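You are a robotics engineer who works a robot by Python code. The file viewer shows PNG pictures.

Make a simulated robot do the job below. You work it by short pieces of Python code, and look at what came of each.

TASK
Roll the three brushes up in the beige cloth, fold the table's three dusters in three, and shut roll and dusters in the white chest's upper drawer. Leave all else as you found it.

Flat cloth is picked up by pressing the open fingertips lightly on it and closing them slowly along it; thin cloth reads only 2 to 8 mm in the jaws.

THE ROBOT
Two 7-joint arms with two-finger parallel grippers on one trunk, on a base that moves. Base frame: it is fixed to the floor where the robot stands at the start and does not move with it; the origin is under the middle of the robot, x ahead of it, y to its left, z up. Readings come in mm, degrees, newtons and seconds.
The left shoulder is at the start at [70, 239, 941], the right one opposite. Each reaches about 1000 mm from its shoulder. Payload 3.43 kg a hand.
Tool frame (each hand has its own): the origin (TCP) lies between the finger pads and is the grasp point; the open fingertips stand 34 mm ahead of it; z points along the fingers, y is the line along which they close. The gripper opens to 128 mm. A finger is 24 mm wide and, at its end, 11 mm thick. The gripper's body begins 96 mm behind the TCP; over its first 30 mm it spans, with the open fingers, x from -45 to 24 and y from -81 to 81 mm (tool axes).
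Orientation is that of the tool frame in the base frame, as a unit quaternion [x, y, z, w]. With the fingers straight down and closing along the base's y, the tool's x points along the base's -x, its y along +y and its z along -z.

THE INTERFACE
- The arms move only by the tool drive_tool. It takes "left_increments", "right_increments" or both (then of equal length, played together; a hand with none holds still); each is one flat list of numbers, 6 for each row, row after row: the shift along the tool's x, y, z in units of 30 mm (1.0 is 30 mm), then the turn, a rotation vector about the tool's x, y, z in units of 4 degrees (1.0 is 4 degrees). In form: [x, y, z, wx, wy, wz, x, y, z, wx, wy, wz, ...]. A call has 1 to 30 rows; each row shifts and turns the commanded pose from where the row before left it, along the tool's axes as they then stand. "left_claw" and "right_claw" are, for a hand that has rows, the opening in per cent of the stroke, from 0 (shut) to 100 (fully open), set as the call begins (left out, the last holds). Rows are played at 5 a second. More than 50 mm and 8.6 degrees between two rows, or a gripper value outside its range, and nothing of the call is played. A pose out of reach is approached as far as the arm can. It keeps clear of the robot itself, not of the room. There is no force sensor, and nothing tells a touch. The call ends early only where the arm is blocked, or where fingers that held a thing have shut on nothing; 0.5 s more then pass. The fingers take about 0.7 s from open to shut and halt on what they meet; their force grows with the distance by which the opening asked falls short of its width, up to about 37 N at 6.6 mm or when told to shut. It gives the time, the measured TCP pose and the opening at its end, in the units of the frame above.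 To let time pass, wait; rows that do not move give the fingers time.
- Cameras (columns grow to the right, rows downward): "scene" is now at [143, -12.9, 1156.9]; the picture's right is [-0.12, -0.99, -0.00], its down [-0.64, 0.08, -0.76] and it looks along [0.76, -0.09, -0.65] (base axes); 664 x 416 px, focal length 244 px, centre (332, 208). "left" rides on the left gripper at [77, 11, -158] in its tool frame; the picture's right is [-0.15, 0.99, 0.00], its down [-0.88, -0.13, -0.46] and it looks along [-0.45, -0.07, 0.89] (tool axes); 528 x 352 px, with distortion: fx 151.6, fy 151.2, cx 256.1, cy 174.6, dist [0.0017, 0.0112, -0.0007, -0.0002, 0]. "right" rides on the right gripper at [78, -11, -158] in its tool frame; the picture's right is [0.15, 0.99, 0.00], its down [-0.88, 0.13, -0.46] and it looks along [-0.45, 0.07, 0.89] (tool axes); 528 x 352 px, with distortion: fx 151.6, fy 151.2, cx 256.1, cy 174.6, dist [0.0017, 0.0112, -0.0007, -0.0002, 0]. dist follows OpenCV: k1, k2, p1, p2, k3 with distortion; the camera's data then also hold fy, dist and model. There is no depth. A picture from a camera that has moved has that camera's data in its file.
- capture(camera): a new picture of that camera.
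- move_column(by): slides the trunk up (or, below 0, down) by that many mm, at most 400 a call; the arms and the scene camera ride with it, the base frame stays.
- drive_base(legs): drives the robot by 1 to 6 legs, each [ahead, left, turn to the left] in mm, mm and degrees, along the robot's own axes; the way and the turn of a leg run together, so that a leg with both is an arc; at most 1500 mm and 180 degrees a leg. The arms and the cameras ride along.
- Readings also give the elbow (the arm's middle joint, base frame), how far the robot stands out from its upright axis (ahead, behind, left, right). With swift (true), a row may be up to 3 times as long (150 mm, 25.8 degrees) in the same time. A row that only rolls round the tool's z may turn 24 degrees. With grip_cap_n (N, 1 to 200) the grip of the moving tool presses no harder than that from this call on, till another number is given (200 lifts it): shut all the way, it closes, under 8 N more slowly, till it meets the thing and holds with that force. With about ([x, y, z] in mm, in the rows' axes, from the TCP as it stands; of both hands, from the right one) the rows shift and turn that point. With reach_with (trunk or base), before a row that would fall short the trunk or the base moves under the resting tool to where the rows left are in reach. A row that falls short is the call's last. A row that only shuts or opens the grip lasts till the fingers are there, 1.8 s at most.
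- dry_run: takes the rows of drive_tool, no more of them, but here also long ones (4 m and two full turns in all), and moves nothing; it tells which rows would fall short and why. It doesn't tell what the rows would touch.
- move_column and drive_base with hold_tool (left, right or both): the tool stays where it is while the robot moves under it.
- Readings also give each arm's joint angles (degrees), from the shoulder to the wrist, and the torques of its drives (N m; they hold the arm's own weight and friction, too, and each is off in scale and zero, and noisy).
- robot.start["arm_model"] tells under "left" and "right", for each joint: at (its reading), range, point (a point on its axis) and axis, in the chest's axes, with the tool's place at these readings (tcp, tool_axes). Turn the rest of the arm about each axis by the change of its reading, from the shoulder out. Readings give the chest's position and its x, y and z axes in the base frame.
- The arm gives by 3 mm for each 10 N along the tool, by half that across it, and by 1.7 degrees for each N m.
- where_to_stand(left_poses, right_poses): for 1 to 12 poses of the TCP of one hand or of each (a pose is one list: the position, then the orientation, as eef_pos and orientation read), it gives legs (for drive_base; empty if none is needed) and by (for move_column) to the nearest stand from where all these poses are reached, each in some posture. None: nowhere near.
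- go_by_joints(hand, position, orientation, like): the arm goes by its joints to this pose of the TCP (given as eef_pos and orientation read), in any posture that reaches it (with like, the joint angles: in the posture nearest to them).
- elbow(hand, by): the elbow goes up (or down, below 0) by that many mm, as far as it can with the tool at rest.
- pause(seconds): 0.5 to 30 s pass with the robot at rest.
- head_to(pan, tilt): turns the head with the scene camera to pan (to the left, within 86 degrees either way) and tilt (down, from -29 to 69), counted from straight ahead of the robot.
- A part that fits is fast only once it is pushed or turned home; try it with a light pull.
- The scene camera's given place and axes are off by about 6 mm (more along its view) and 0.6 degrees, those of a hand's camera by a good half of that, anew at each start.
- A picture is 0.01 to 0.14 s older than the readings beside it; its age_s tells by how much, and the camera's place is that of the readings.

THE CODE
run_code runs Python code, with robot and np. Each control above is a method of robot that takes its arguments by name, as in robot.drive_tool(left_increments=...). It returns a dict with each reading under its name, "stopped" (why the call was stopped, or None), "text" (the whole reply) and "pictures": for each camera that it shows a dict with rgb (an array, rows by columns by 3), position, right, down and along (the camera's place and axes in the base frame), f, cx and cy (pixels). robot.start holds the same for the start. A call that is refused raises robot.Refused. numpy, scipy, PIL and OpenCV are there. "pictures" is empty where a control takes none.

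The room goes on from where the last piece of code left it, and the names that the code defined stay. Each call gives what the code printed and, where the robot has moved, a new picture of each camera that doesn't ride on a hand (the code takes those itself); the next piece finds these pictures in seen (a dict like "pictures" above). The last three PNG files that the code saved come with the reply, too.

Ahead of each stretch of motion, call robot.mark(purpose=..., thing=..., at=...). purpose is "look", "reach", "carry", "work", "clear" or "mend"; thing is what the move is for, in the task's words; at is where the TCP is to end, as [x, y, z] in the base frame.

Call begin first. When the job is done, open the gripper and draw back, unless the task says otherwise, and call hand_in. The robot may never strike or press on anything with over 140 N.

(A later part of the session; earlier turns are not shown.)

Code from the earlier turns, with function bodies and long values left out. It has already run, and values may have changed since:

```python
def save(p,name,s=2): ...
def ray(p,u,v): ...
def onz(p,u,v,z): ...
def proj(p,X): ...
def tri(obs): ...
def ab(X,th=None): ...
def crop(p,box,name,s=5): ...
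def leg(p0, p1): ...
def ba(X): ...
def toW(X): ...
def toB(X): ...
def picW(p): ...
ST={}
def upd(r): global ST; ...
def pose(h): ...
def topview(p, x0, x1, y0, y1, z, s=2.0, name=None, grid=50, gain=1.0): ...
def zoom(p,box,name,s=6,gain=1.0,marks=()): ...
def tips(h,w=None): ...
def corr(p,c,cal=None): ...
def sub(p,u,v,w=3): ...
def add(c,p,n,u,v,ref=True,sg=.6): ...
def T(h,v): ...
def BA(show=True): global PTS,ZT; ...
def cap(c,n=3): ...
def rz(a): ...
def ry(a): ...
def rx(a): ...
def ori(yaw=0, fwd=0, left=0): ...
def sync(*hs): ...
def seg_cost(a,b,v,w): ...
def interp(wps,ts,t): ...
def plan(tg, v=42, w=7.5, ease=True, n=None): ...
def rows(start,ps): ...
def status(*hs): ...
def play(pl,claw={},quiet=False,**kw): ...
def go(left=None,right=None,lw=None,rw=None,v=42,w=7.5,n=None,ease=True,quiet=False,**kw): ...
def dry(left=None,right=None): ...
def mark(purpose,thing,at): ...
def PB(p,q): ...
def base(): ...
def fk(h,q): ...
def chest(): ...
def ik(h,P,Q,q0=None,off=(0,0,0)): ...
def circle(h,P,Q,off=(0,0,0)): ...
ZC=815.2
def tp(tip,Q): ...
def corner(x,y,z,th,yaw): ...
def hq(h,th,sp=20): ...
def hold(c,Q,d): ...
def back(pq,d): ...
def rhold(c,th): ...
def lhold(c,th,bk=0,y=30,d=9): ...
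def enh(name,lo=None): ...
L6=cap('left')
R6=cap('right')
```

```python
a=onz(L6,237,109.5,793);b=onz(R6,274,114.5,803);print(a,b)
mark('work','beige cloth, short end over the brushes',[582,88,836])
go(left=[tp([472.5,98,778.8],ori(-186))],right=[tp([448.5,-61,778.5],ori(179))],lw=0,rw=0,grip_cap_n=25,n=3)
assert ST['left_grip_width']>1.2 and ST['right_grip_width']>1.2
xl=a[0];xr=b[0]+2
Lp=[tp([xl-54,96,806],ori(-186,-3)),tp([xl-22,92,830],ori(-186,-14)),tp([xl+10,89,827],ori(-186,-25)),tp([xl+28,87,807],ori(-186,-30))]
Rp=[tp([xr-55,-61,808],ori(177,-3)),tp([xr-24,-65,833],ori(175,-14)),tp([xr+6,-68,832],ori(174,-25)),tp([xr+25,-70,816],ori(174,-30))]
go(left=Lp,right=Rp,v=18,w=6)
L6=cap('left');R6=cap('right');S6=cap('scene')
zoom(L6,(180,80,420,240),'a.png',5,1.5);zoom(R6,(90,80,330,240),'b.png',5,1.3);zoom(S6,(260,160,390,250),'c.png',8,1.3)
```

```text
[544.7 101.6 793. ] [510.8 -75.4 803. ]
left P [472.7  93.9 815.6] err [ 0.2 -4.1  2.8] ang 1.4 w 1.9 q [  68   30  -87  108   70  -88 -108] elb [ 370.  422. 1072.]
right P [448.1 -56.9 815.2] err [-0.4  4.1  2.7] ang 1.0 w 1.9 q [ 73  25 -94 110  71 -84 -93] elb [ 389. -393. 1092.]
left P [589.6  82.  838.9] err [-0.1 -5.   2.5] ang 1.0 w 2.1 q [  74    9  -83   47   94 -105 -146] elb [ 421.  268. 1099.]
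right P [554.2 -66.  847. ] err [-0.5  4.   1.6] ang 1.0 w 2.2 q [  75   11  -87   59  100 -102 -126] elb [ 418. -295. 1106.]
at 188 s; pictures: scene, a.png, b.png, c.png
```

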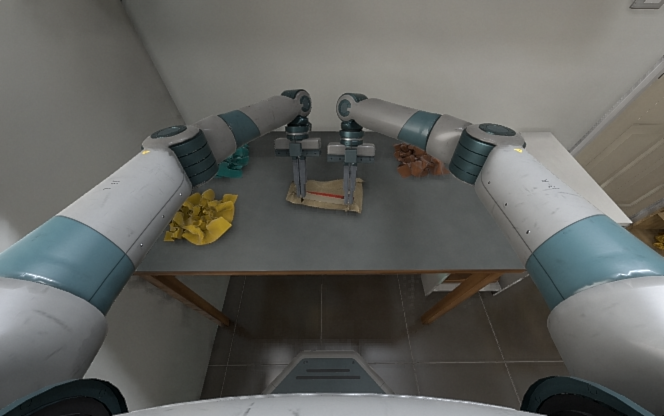

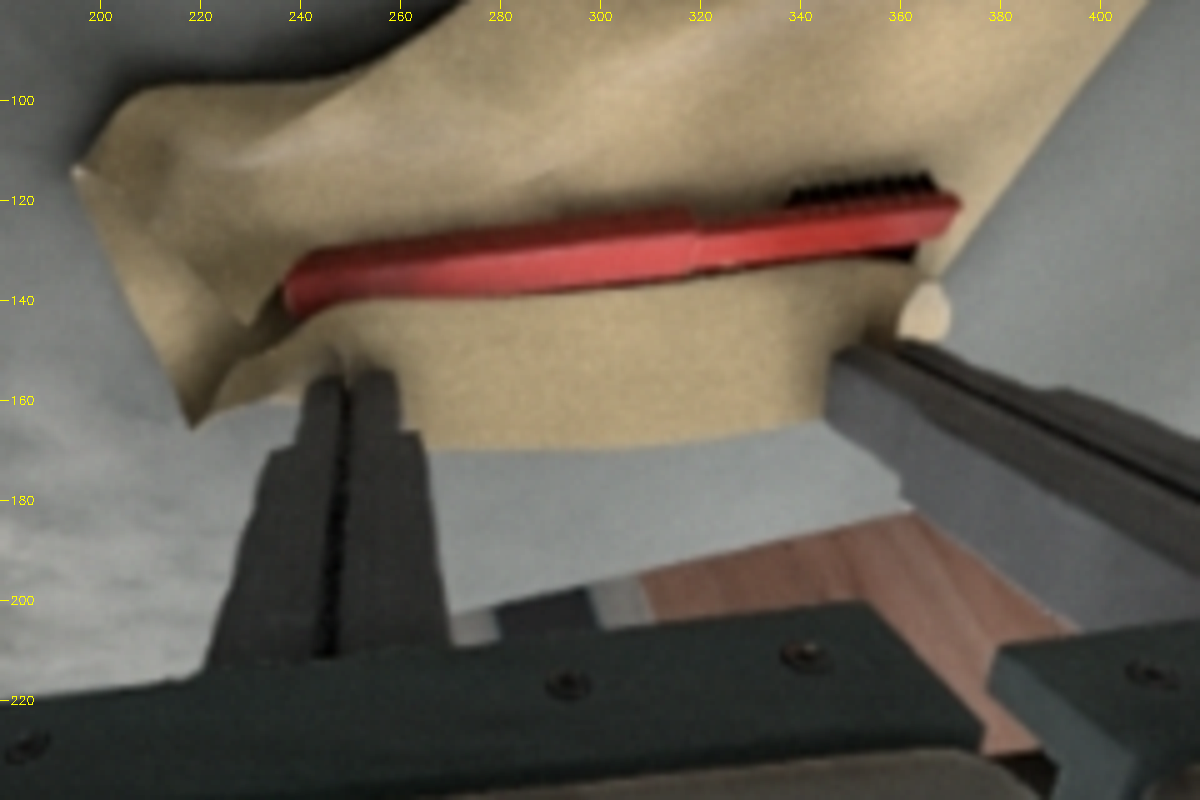

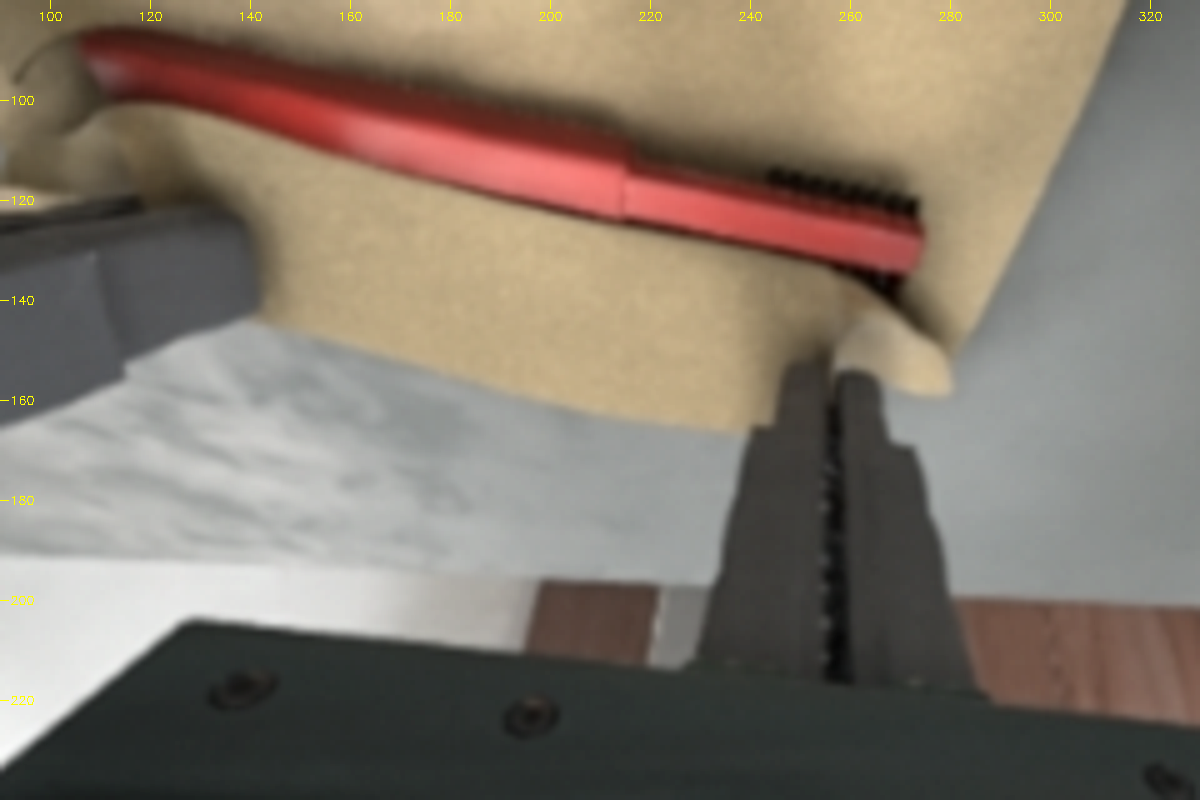

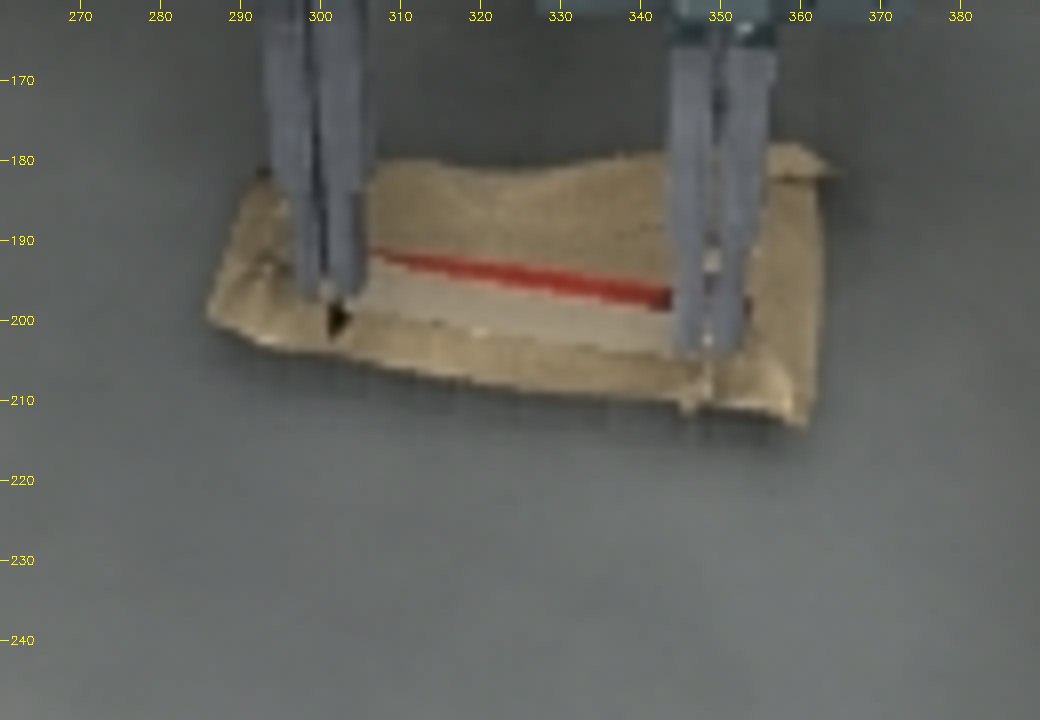

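```python
print(onz(L6,260,127.5,781),onz(R6,215,110,785))
mark('clear','beige cloth',[640,90,870])
go(left=[tp([xl+28,83,808],ori(-186,-30))],right=[tp([xr+25,-66,816],ori(174,-30))],lw=14,rw=14,n=2,quiet=True,grip_cap_n=200)
go(left=[tp([xl+56,84,809],ori(-186,-26)),tp([xl+70,96,850],ori(-186,-12))],right=[tp([xr+55,-70,816],ori(174,-26)),tp([xr+72,-84,855],ori(174,-12))],v=15)
L6=cap('left');R6=cap('right');S6=cap('scene')
zoom(L6,(180,80,420,240),'a.png',5,1.5);zoom(R6,(90,70,330,230),'b.png',5,1.3);zoom(S6,(260,160,390,250),'c.png',8,1.3)
```

```text
[603.9  60.5 781. ] [588.9 -16.4 785. ]
left P [621.5  96.9 884.2] err [-0.3  0.9  0.9] ang 0.3 w 14.1 q [  79   17  -84   66   88  -96 -137] elb [ 420.  331. 1134.]
right P [591.3 -83.7 889.5] err [-0.6  0.3  1.2] ang 0.3 w 14.2 q [  81   18  -89   74   92  -93 -118] elb [ 418. -344. 1150.]
at 192 s; pictures: scene, a.png, b.png, c.png
```

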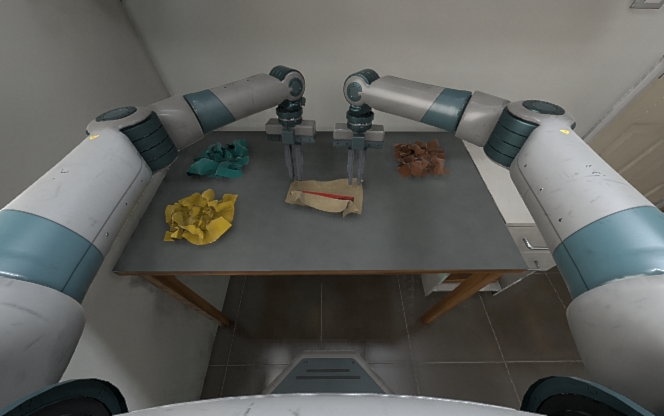

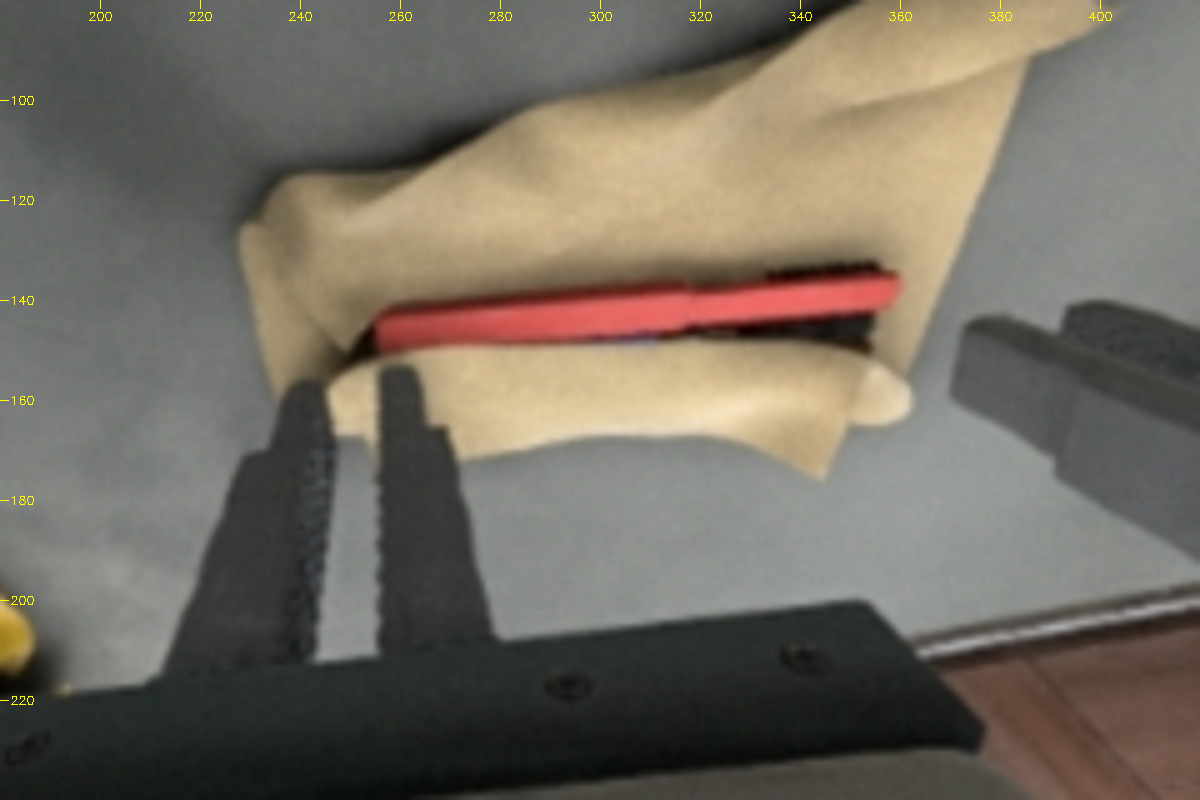

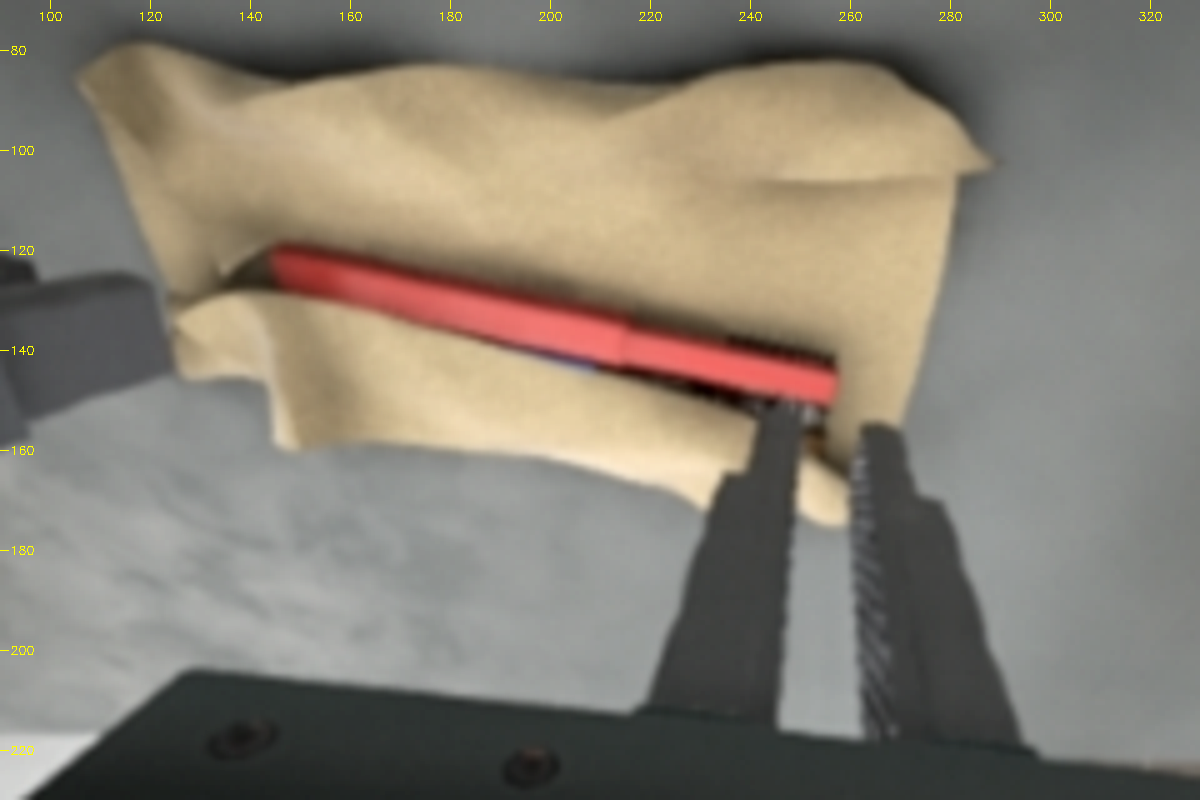

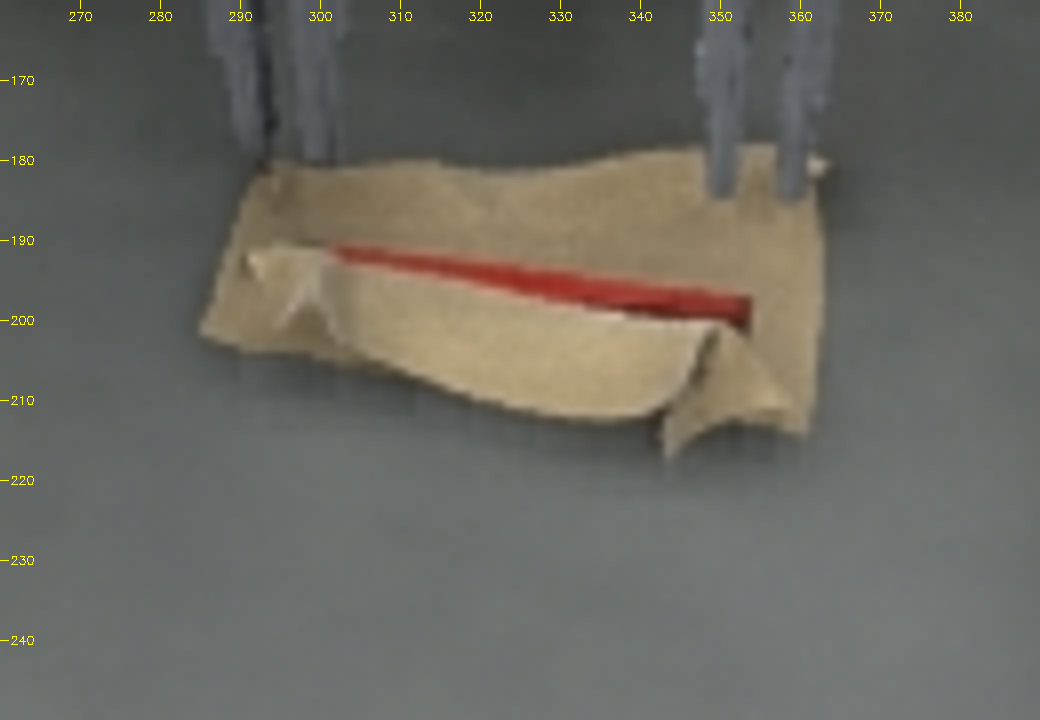

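```python
print('right corner',tri([(S6,343.3,217.5),(L6,344.7,176)]))
print('left bit',tri([(S6,302,203.5),(R6,147,160)]))
print('red head',tri([(L6,360,137.5),(R6,257,147)]))
topview(L6,480,700,-140,170,803,3.5,'a.png',gain=1.3,grid=25);topview(R6,480,700,-140,170,803,3.5,'b.png',gain=1.1,grid=25);topview(S6,480,700,-140,170,803,3.5,'c.png',gain=1.3,grid=25)
for n in'abc':enh(n+'.png')
```

```text
right corner (array([498.1, -55.1, 801.9]), [array([ 2.2, -0.9]), array([-4. ,  0.9])])
left bit (array([548.6,  85.6, 810.3]), [array([-2.4, -1.6]), array([6.7, 0.7])])
red head (array([570.6, -86.4, 789.4]), [array([-0. ,  0.1]), array([ 0. , -0.1])])
at 192 s; pictures: a.png, b.png, c.png
```

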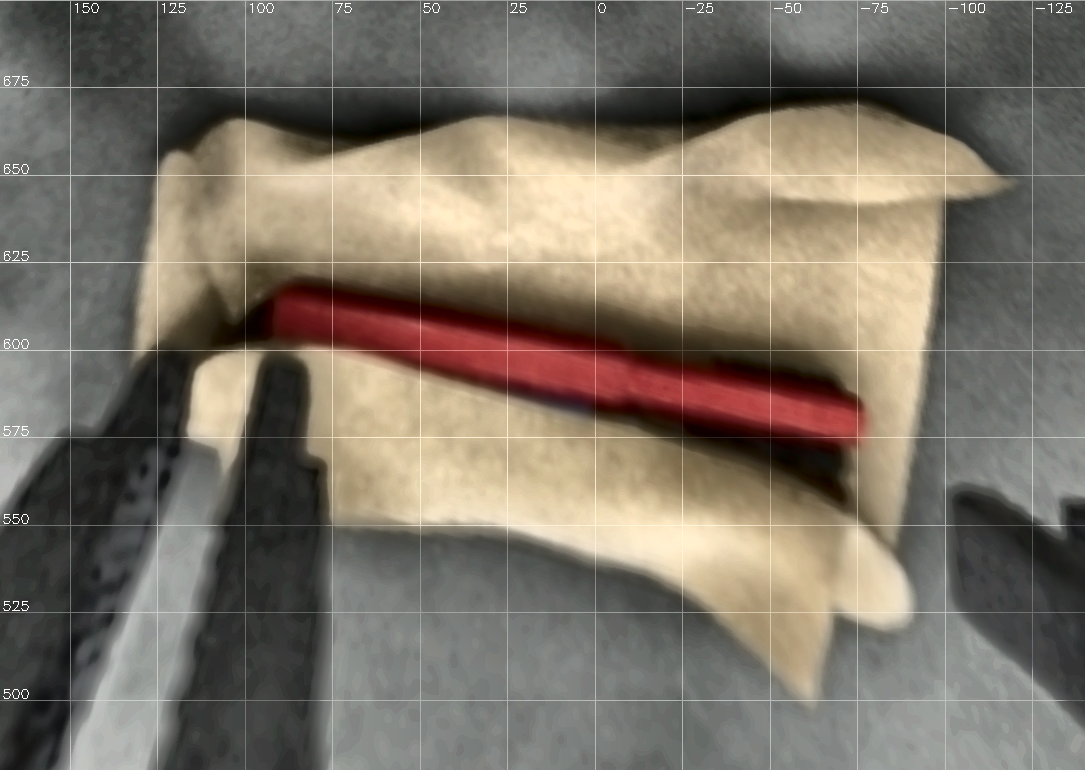

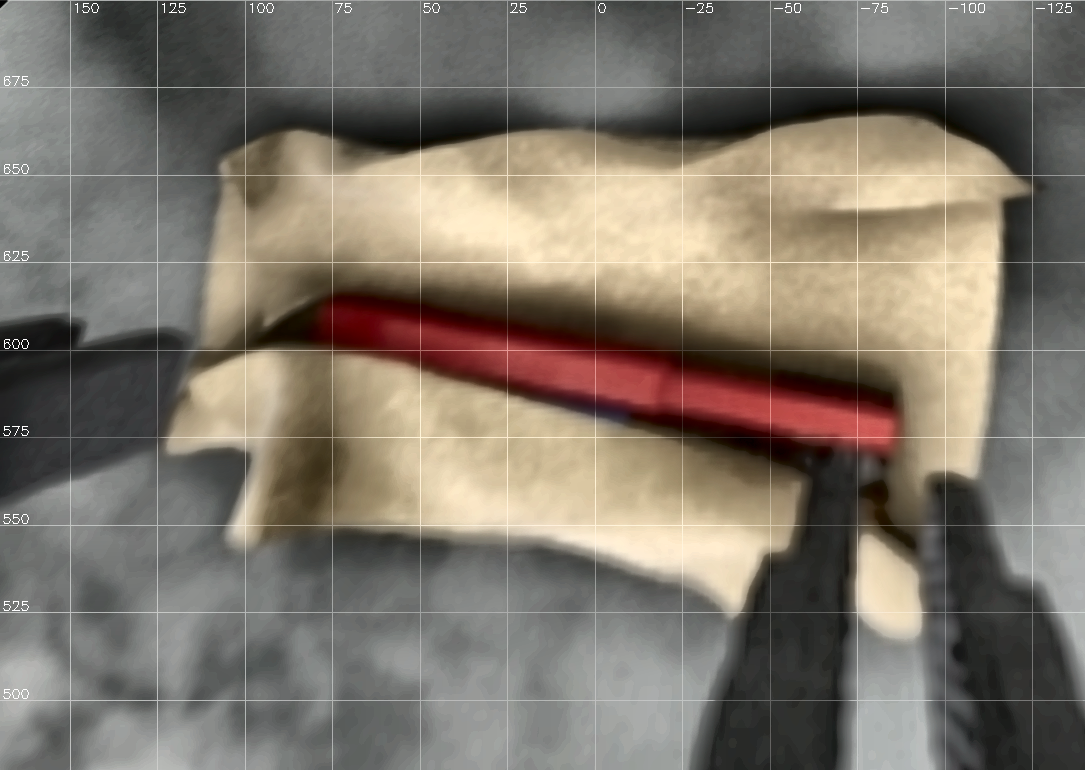

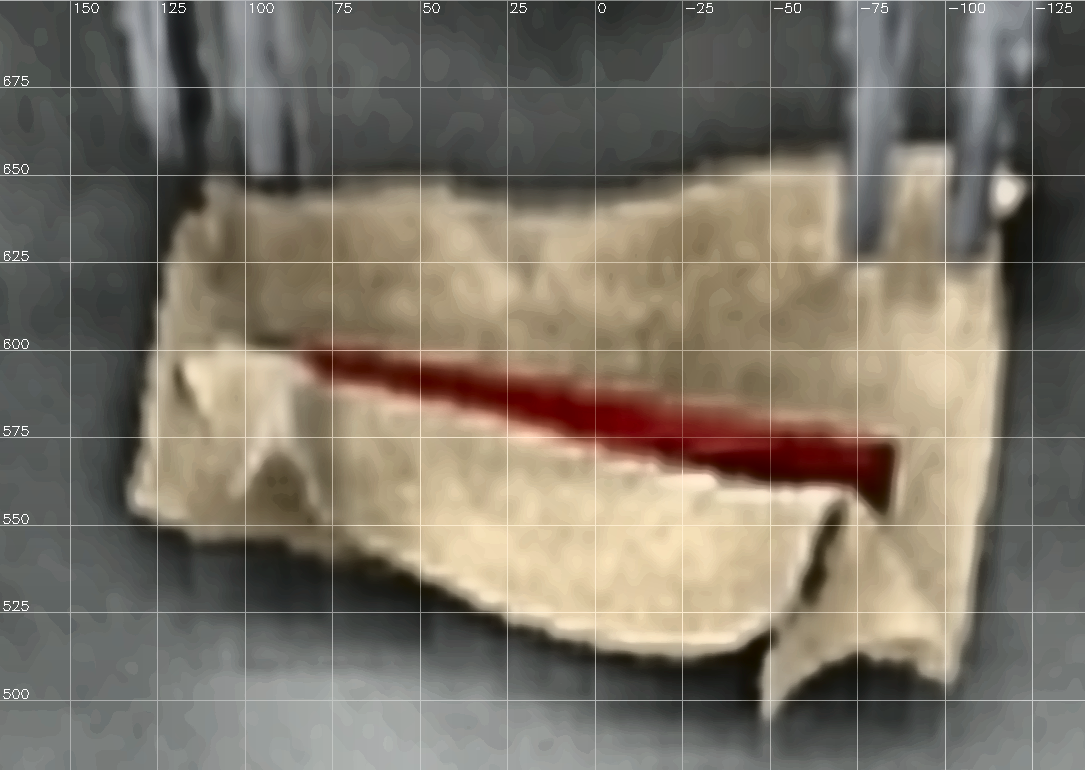

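```python
mark('mend','beige cloth, turned-back short end',[550,90,850])
go(left=[tp([548,95,842],ori(-186,0))],right=[tp([503,-62,835],ori(174,0))],lw=36,rw=36,v=30)
L6=cap('left',5);R6=cap('right',5);S6=cap('scene',5)
zoom(L6,(190,70,410,210),'a.png',6,1.5);zoom(R6,(90,50,310,200),'b.png',6,1.3);zoom(S6,(270,160,380,240),'c.png',10,1.3)
for n in'ab':enh(n+'.png')
```

```text
left P [547.9  96.3 876.9] err [-0.1  1.3  0.9] ang 0.5 w 36.1 q [  76   27  -84   97   77  -90 -116] elb [ 395.  402. 1120.]
right P [502.5 -61.9 869.5] err [-0.5  0.1  0.5] ang 0.1 w 36.1 q [ 79  24 -91 103  78 -87 -95] elb [ 402. -385. 1133.]
at 193 s; pictures: scene, c.png, a.png, b.png
```

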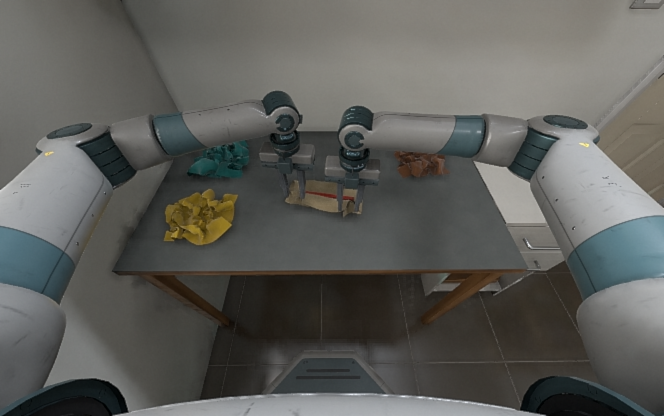

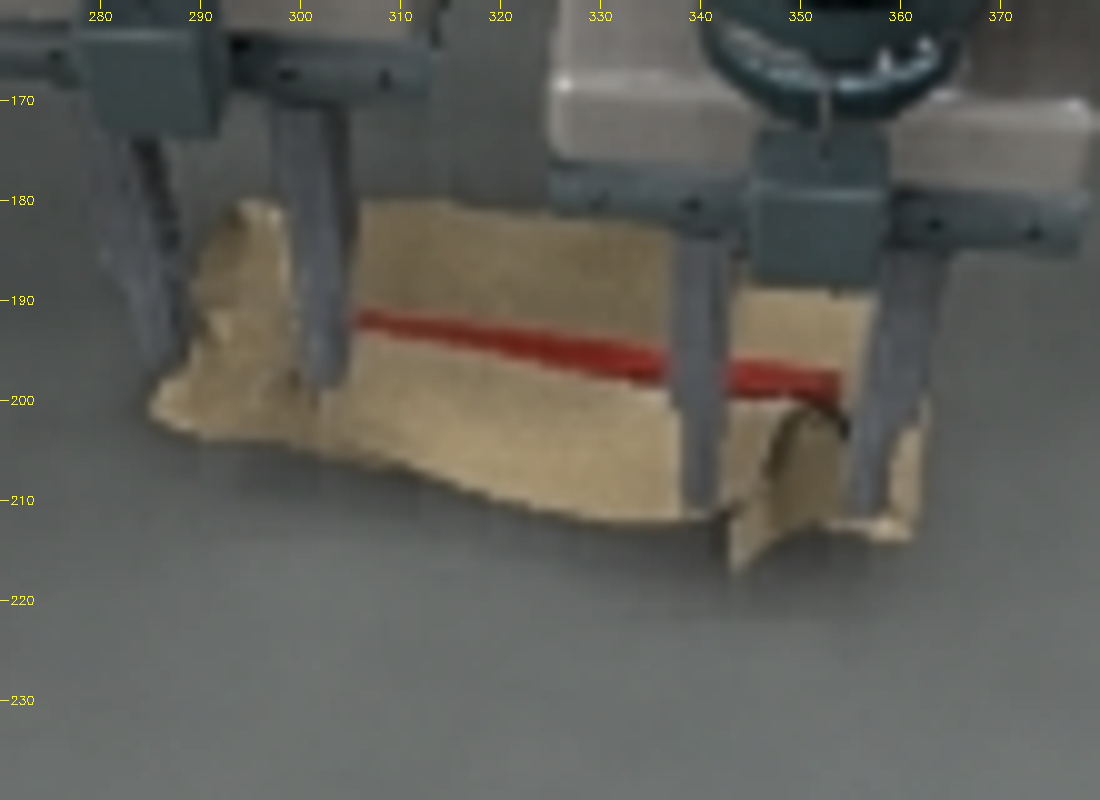

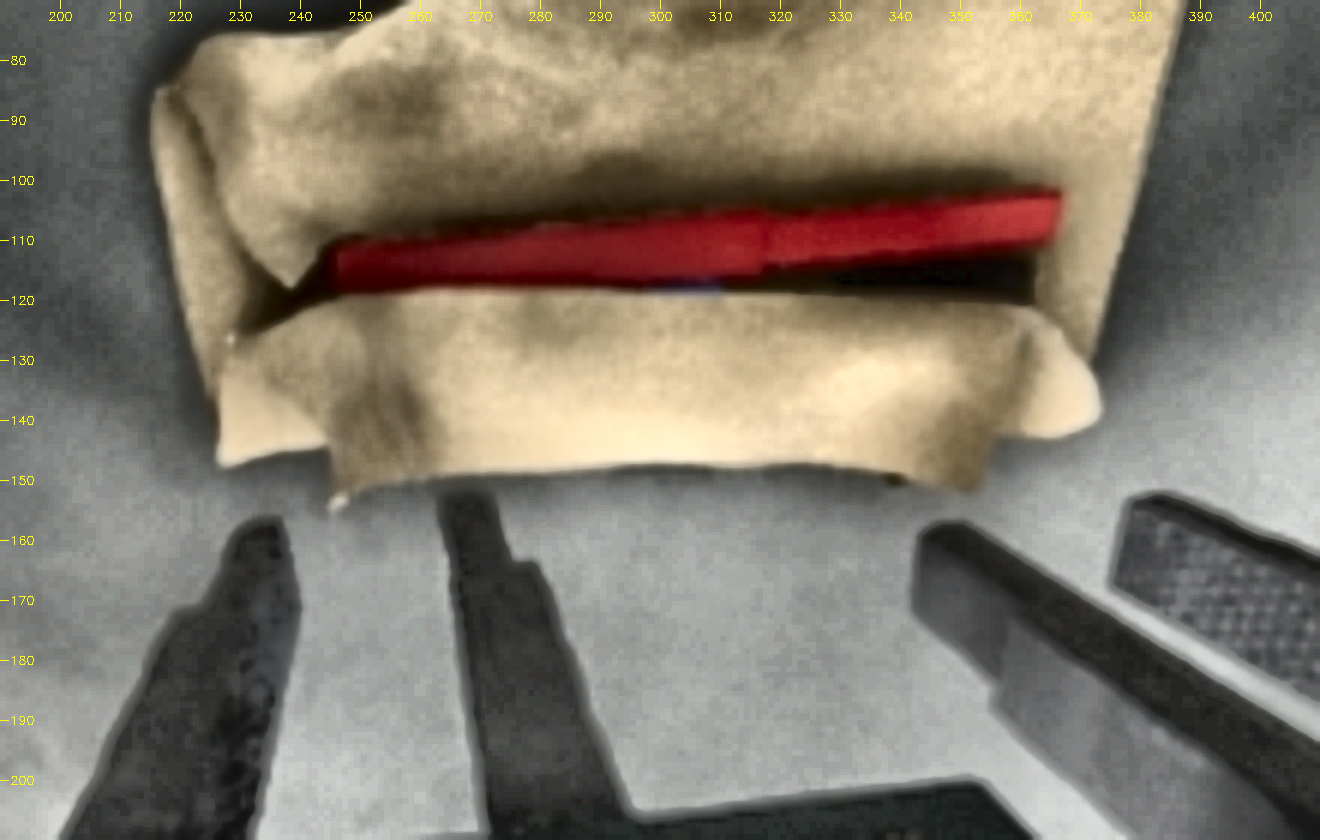

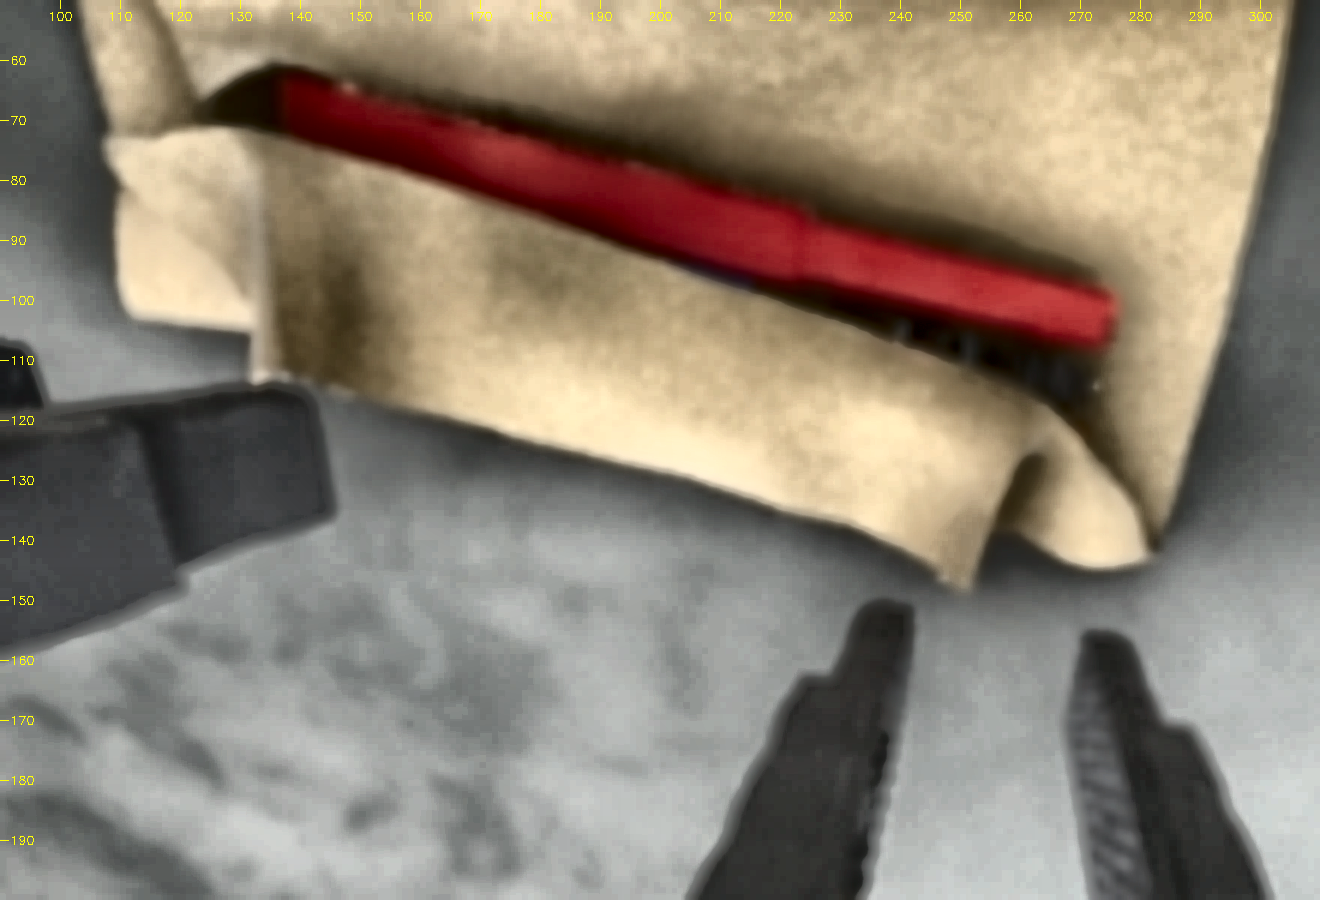

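```python
print('left pleat',tri([(L6,245.5,155),(R6,133,114)]))
print('right lobe',tri([(L6,351.5,151.5),(R6,250.5,148.5)]))
print('right corner',tri([(L6,339,150.5),(S6,343.5,217.3)]))
print('first layer left corner',tri([(L6,226.5,147.5),(R6,111.5,103)]))
print('first layer right',tri([(L6,373.5,138),(R6,282,143)]))
print('red end',tri([(L6,246,113),(R6,136.5,67)]),tri([(L6,366.5,106),(R6,275.5,103)]))
print('far hem corner',tri([(L6,238.5,118),(R6,122.5,68)]))
for u in(270,300,330):print([onz(L6,u,148,z) for z in(800,810)])
for u,v in((310,206.5),(320,210),(333,212)):print([onz(S6,u,v,z) for z in(800,810)])
```

```text
left pleat (array([548. , 109.7, 794.7]), [array([ 0.1, -1.6]), array([-0.5,  1.9])])
right lobe (array([513.2, -54.7, 809.8]), [array([-0.1,  0.4]), array([ 0.1, -0.4])])
right corner (array([508.3, -49.5, 782.7]), [array([ 0.5, -0.2]), array([-0.3,  0.1])])
first layer left corner (array([562.4, 140.7, 783.1]), [array([-0. ,  0.3]), array([ 0. , -0.4])])
first layer right (array([ 515.9, -104.1,  783.6]), [array([-0.1,  0.3]), array([ 0.1, -0.3])])
red end (array([606.7,  92.7, 783.2]), [array([-0. ,  0.9]), array([ 0. , -1.1])]) (array([572. , -87.4, 786.6]), [array([ 0.2, -0.3]), array([-0.1,  0.4])])
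far hem corner (array([603.5, 105.3, 790.4]), [array([-0. ,  0.7]), array([ 0. , -0.9])])
[array([548.5,  68. , 800. ]), array([551.7,  68.2, 810. ])]
[array([536.3,  20.8, 800. ]), array([540.,  23., 810.])]
[array([524. , -26.4, 800. ]), array([528.2, -22.2, 810. ])]
[array([538.2,  53.7, 800. ]), array([530.5,  52.8, 810. ])]
[array([524.5,  22.3, 800. ]), array([517. ,  21.9, 810. ])]
[array([516.7, -17.6, 800. ]), array([509.4, -17.4, 810. ])]
at 193 s; pictures: none, as the robot has not moved
```

```python
go(left=[tp([546,104,815],ori(-186,0)),tp([547,104,788],ori(-186,0))],right=[tp([508,-55,815],ori(174,0)),tp([509,-55,790],ori(174,0))],v=18)
go(lw=0,rw=0,grip_cap_n=25)
L6=cap('left');R6=cap('right')
zoom(L6,(170,80,390,220),'a.png',5,1.5);zoom(R6,(110,60,330,200),'b.png',5,1.3)
```

```text
left P [547.4 104.4 823.1] err [0.4 0.4 1.1] ang 0.3 w 36.1 q [  72   27  -86   95   73  -86 -118] elb [ 386.  404. 1091.]
right P [508.1 -55.1 824.5] err [-0.9 -0.1  0.5] ang 0.1 w 36.1 q [ 75  22 -93  99  75 -84 -96] elb [ 400. -374. 1107.]
left P [547.2 104.8 823. ] err [0.2 0.8 1. ] ang 0.6 w 0.0 q [  72   28  -86   95   73  -86 -118] elb [ 384.  405. 1091.]
right P [508.1 -55.  825. ] err [-0.9  0.   1. ] ang 0.3 w 2.2 q [ 76  22 -94  99  75 -83 -96] elb [ 401. -374. 1111.]
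at 198 s; pictures: scene, a.png, b.png
```

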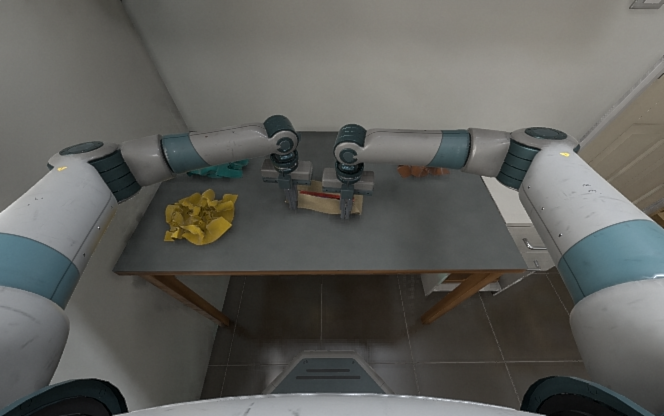

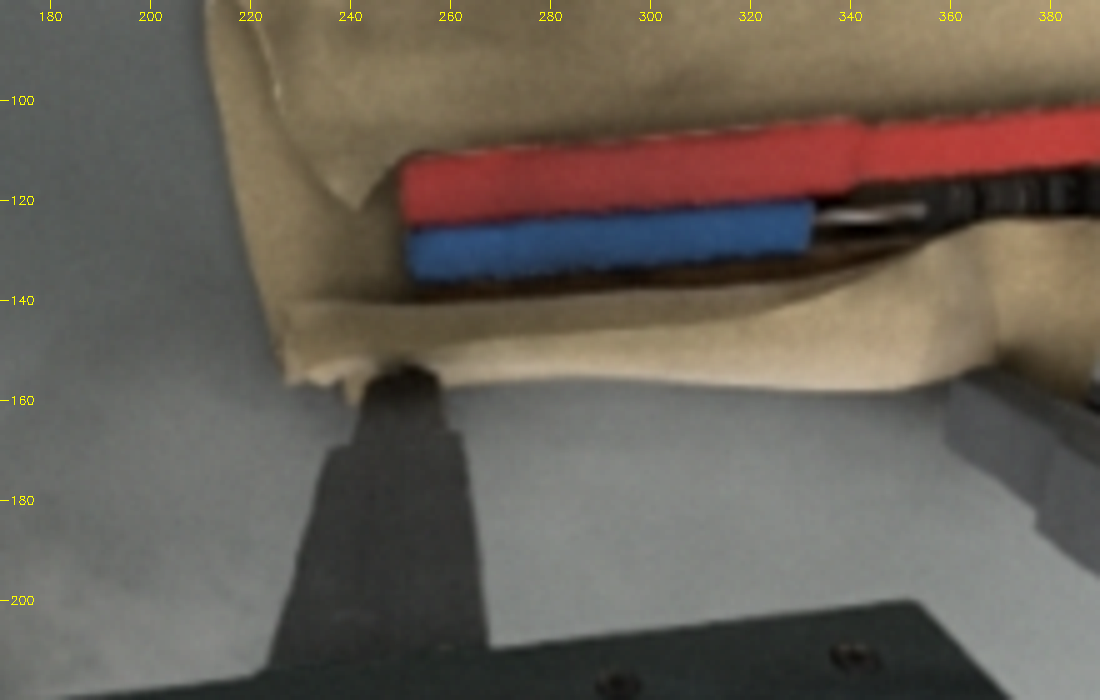

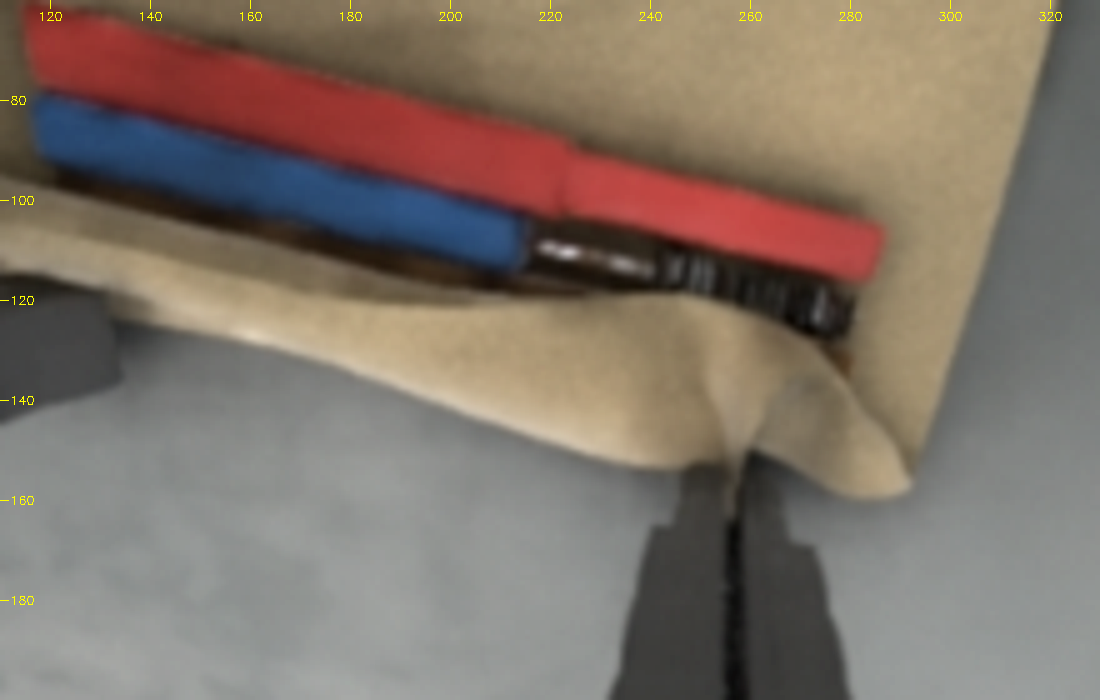

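```python
go(left=[tp([540,104,810],ori(-186,0)),tp([528,104,845],ori(-186,0))],right=[tp([511,-58,822],ori(174,0)),tp([522,-66,852],ori(174,0))],lw=40,v=18)
L6=cap('left',5);R6=cap('right',5);S6=cap('scene',5)
zoom(L6,(190,70,410,210),'a.png',6,1.5);zoom(R6,(110,70,330,210),'b.png',6,1.3);zoom(S6,(270,160,380,240),'c.png',10,1.3)
for n in'ab':enh(n+'.png')
```

```text
left P [528.2 104.8 879.9] err [0.2 0.8 0.9] ang 0.6 w 40.0 q [  76   29  -85  102   77  -90 -114] elb [ 388.  417. 1122.]
right P [520.8 -65.9 886.5] err [-1.2  0.1  0.5] ang 0.2 w 2.2 q [ 81  24 -90 100  80 -88 -98] elb [ 405. -385. 1146.]
at 199 s; pictures: scene, c.png, a.png, b.png
```

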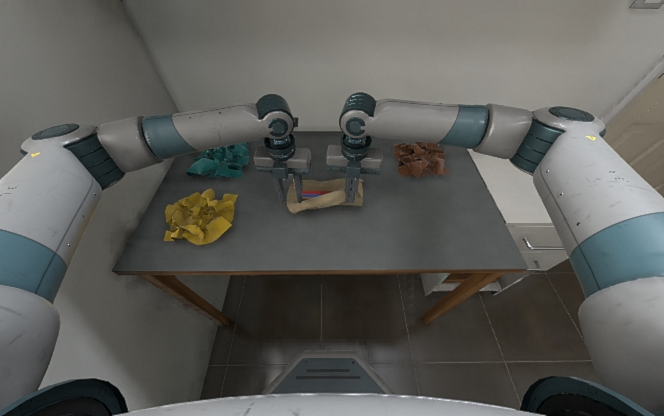

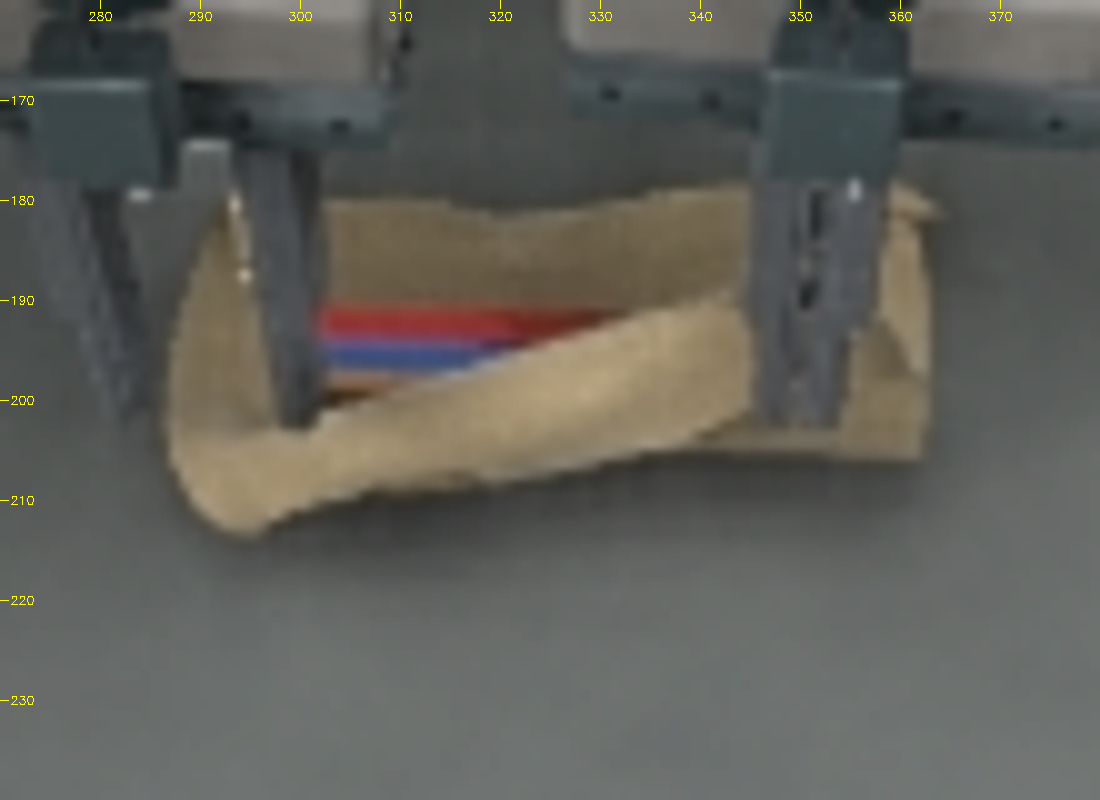

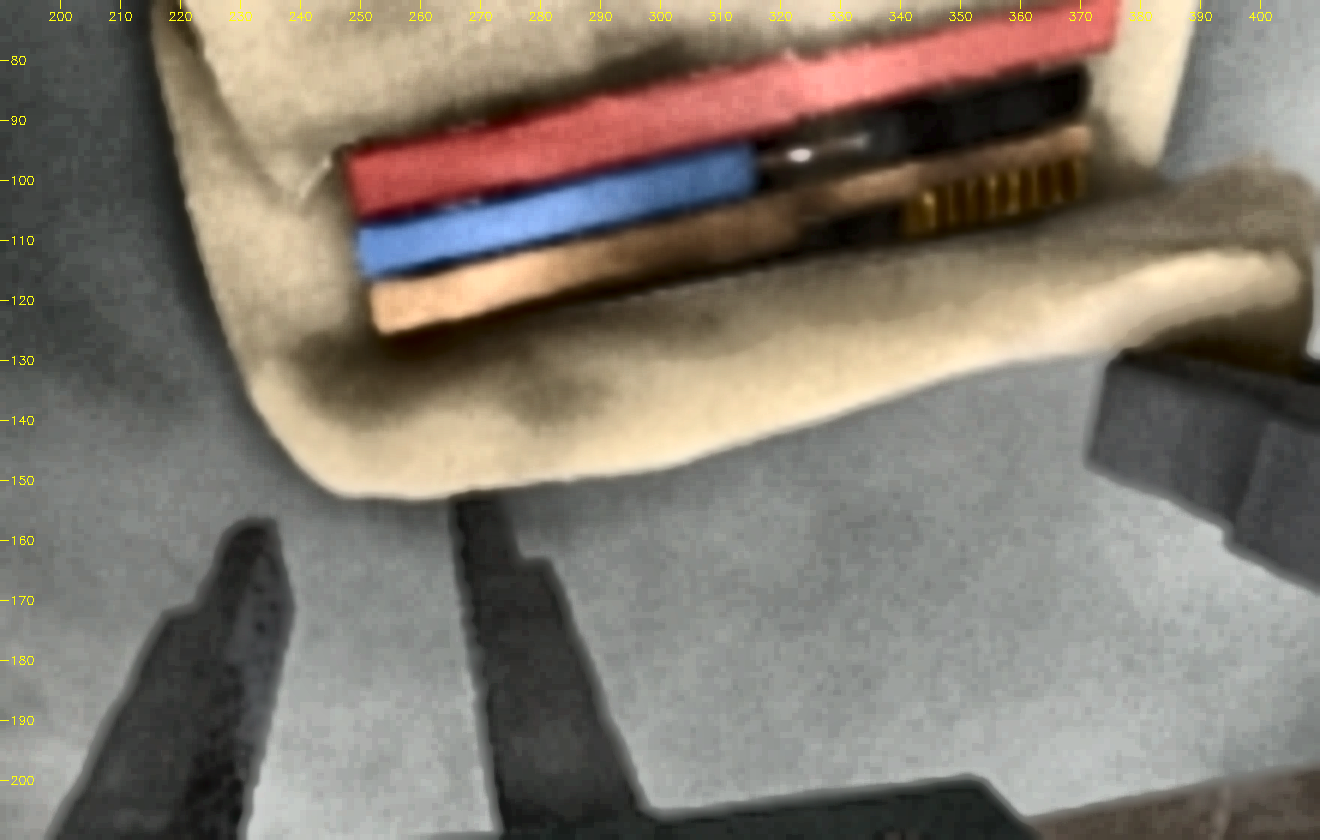

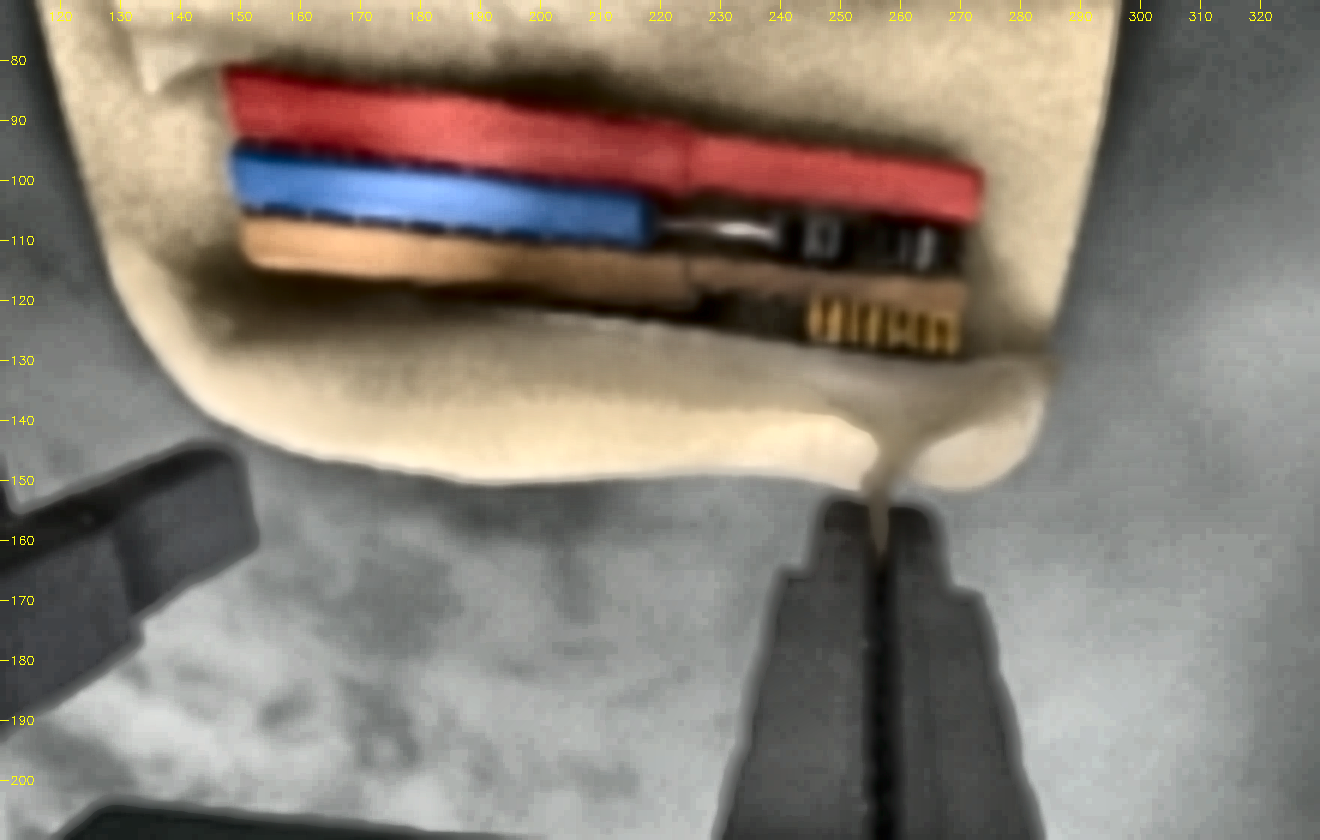

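```python
mark('mend','beige cloth, short end',[510,53,830])
Lp=[tp([490,95,845],ori(-184,25)),corner(478,45,800,55,-180),corner(490,18,784.5,62,-180)]
dry(Lp+[corner(536,18,784.5,62,-180),corner(540,53,800,62,-180),corner(630,45,803,62,-180)])
go(left=Lp,lw=0,w=8,grip_cap_n=20)
L6=cap('left',5);zoom(L6,(170,70,390,210),'a.png',6,1.5);enh('a.png')
```

```text
every row is in reach
left P [465.9  18.3 812.3] err [0.3 0.3 1.2] ang 0.5 w 0.0 q [  59   17 -112  122  -10 -107  -72] elb [363. 331. 988.]
at 202 s; pictures: scene, a.png
```

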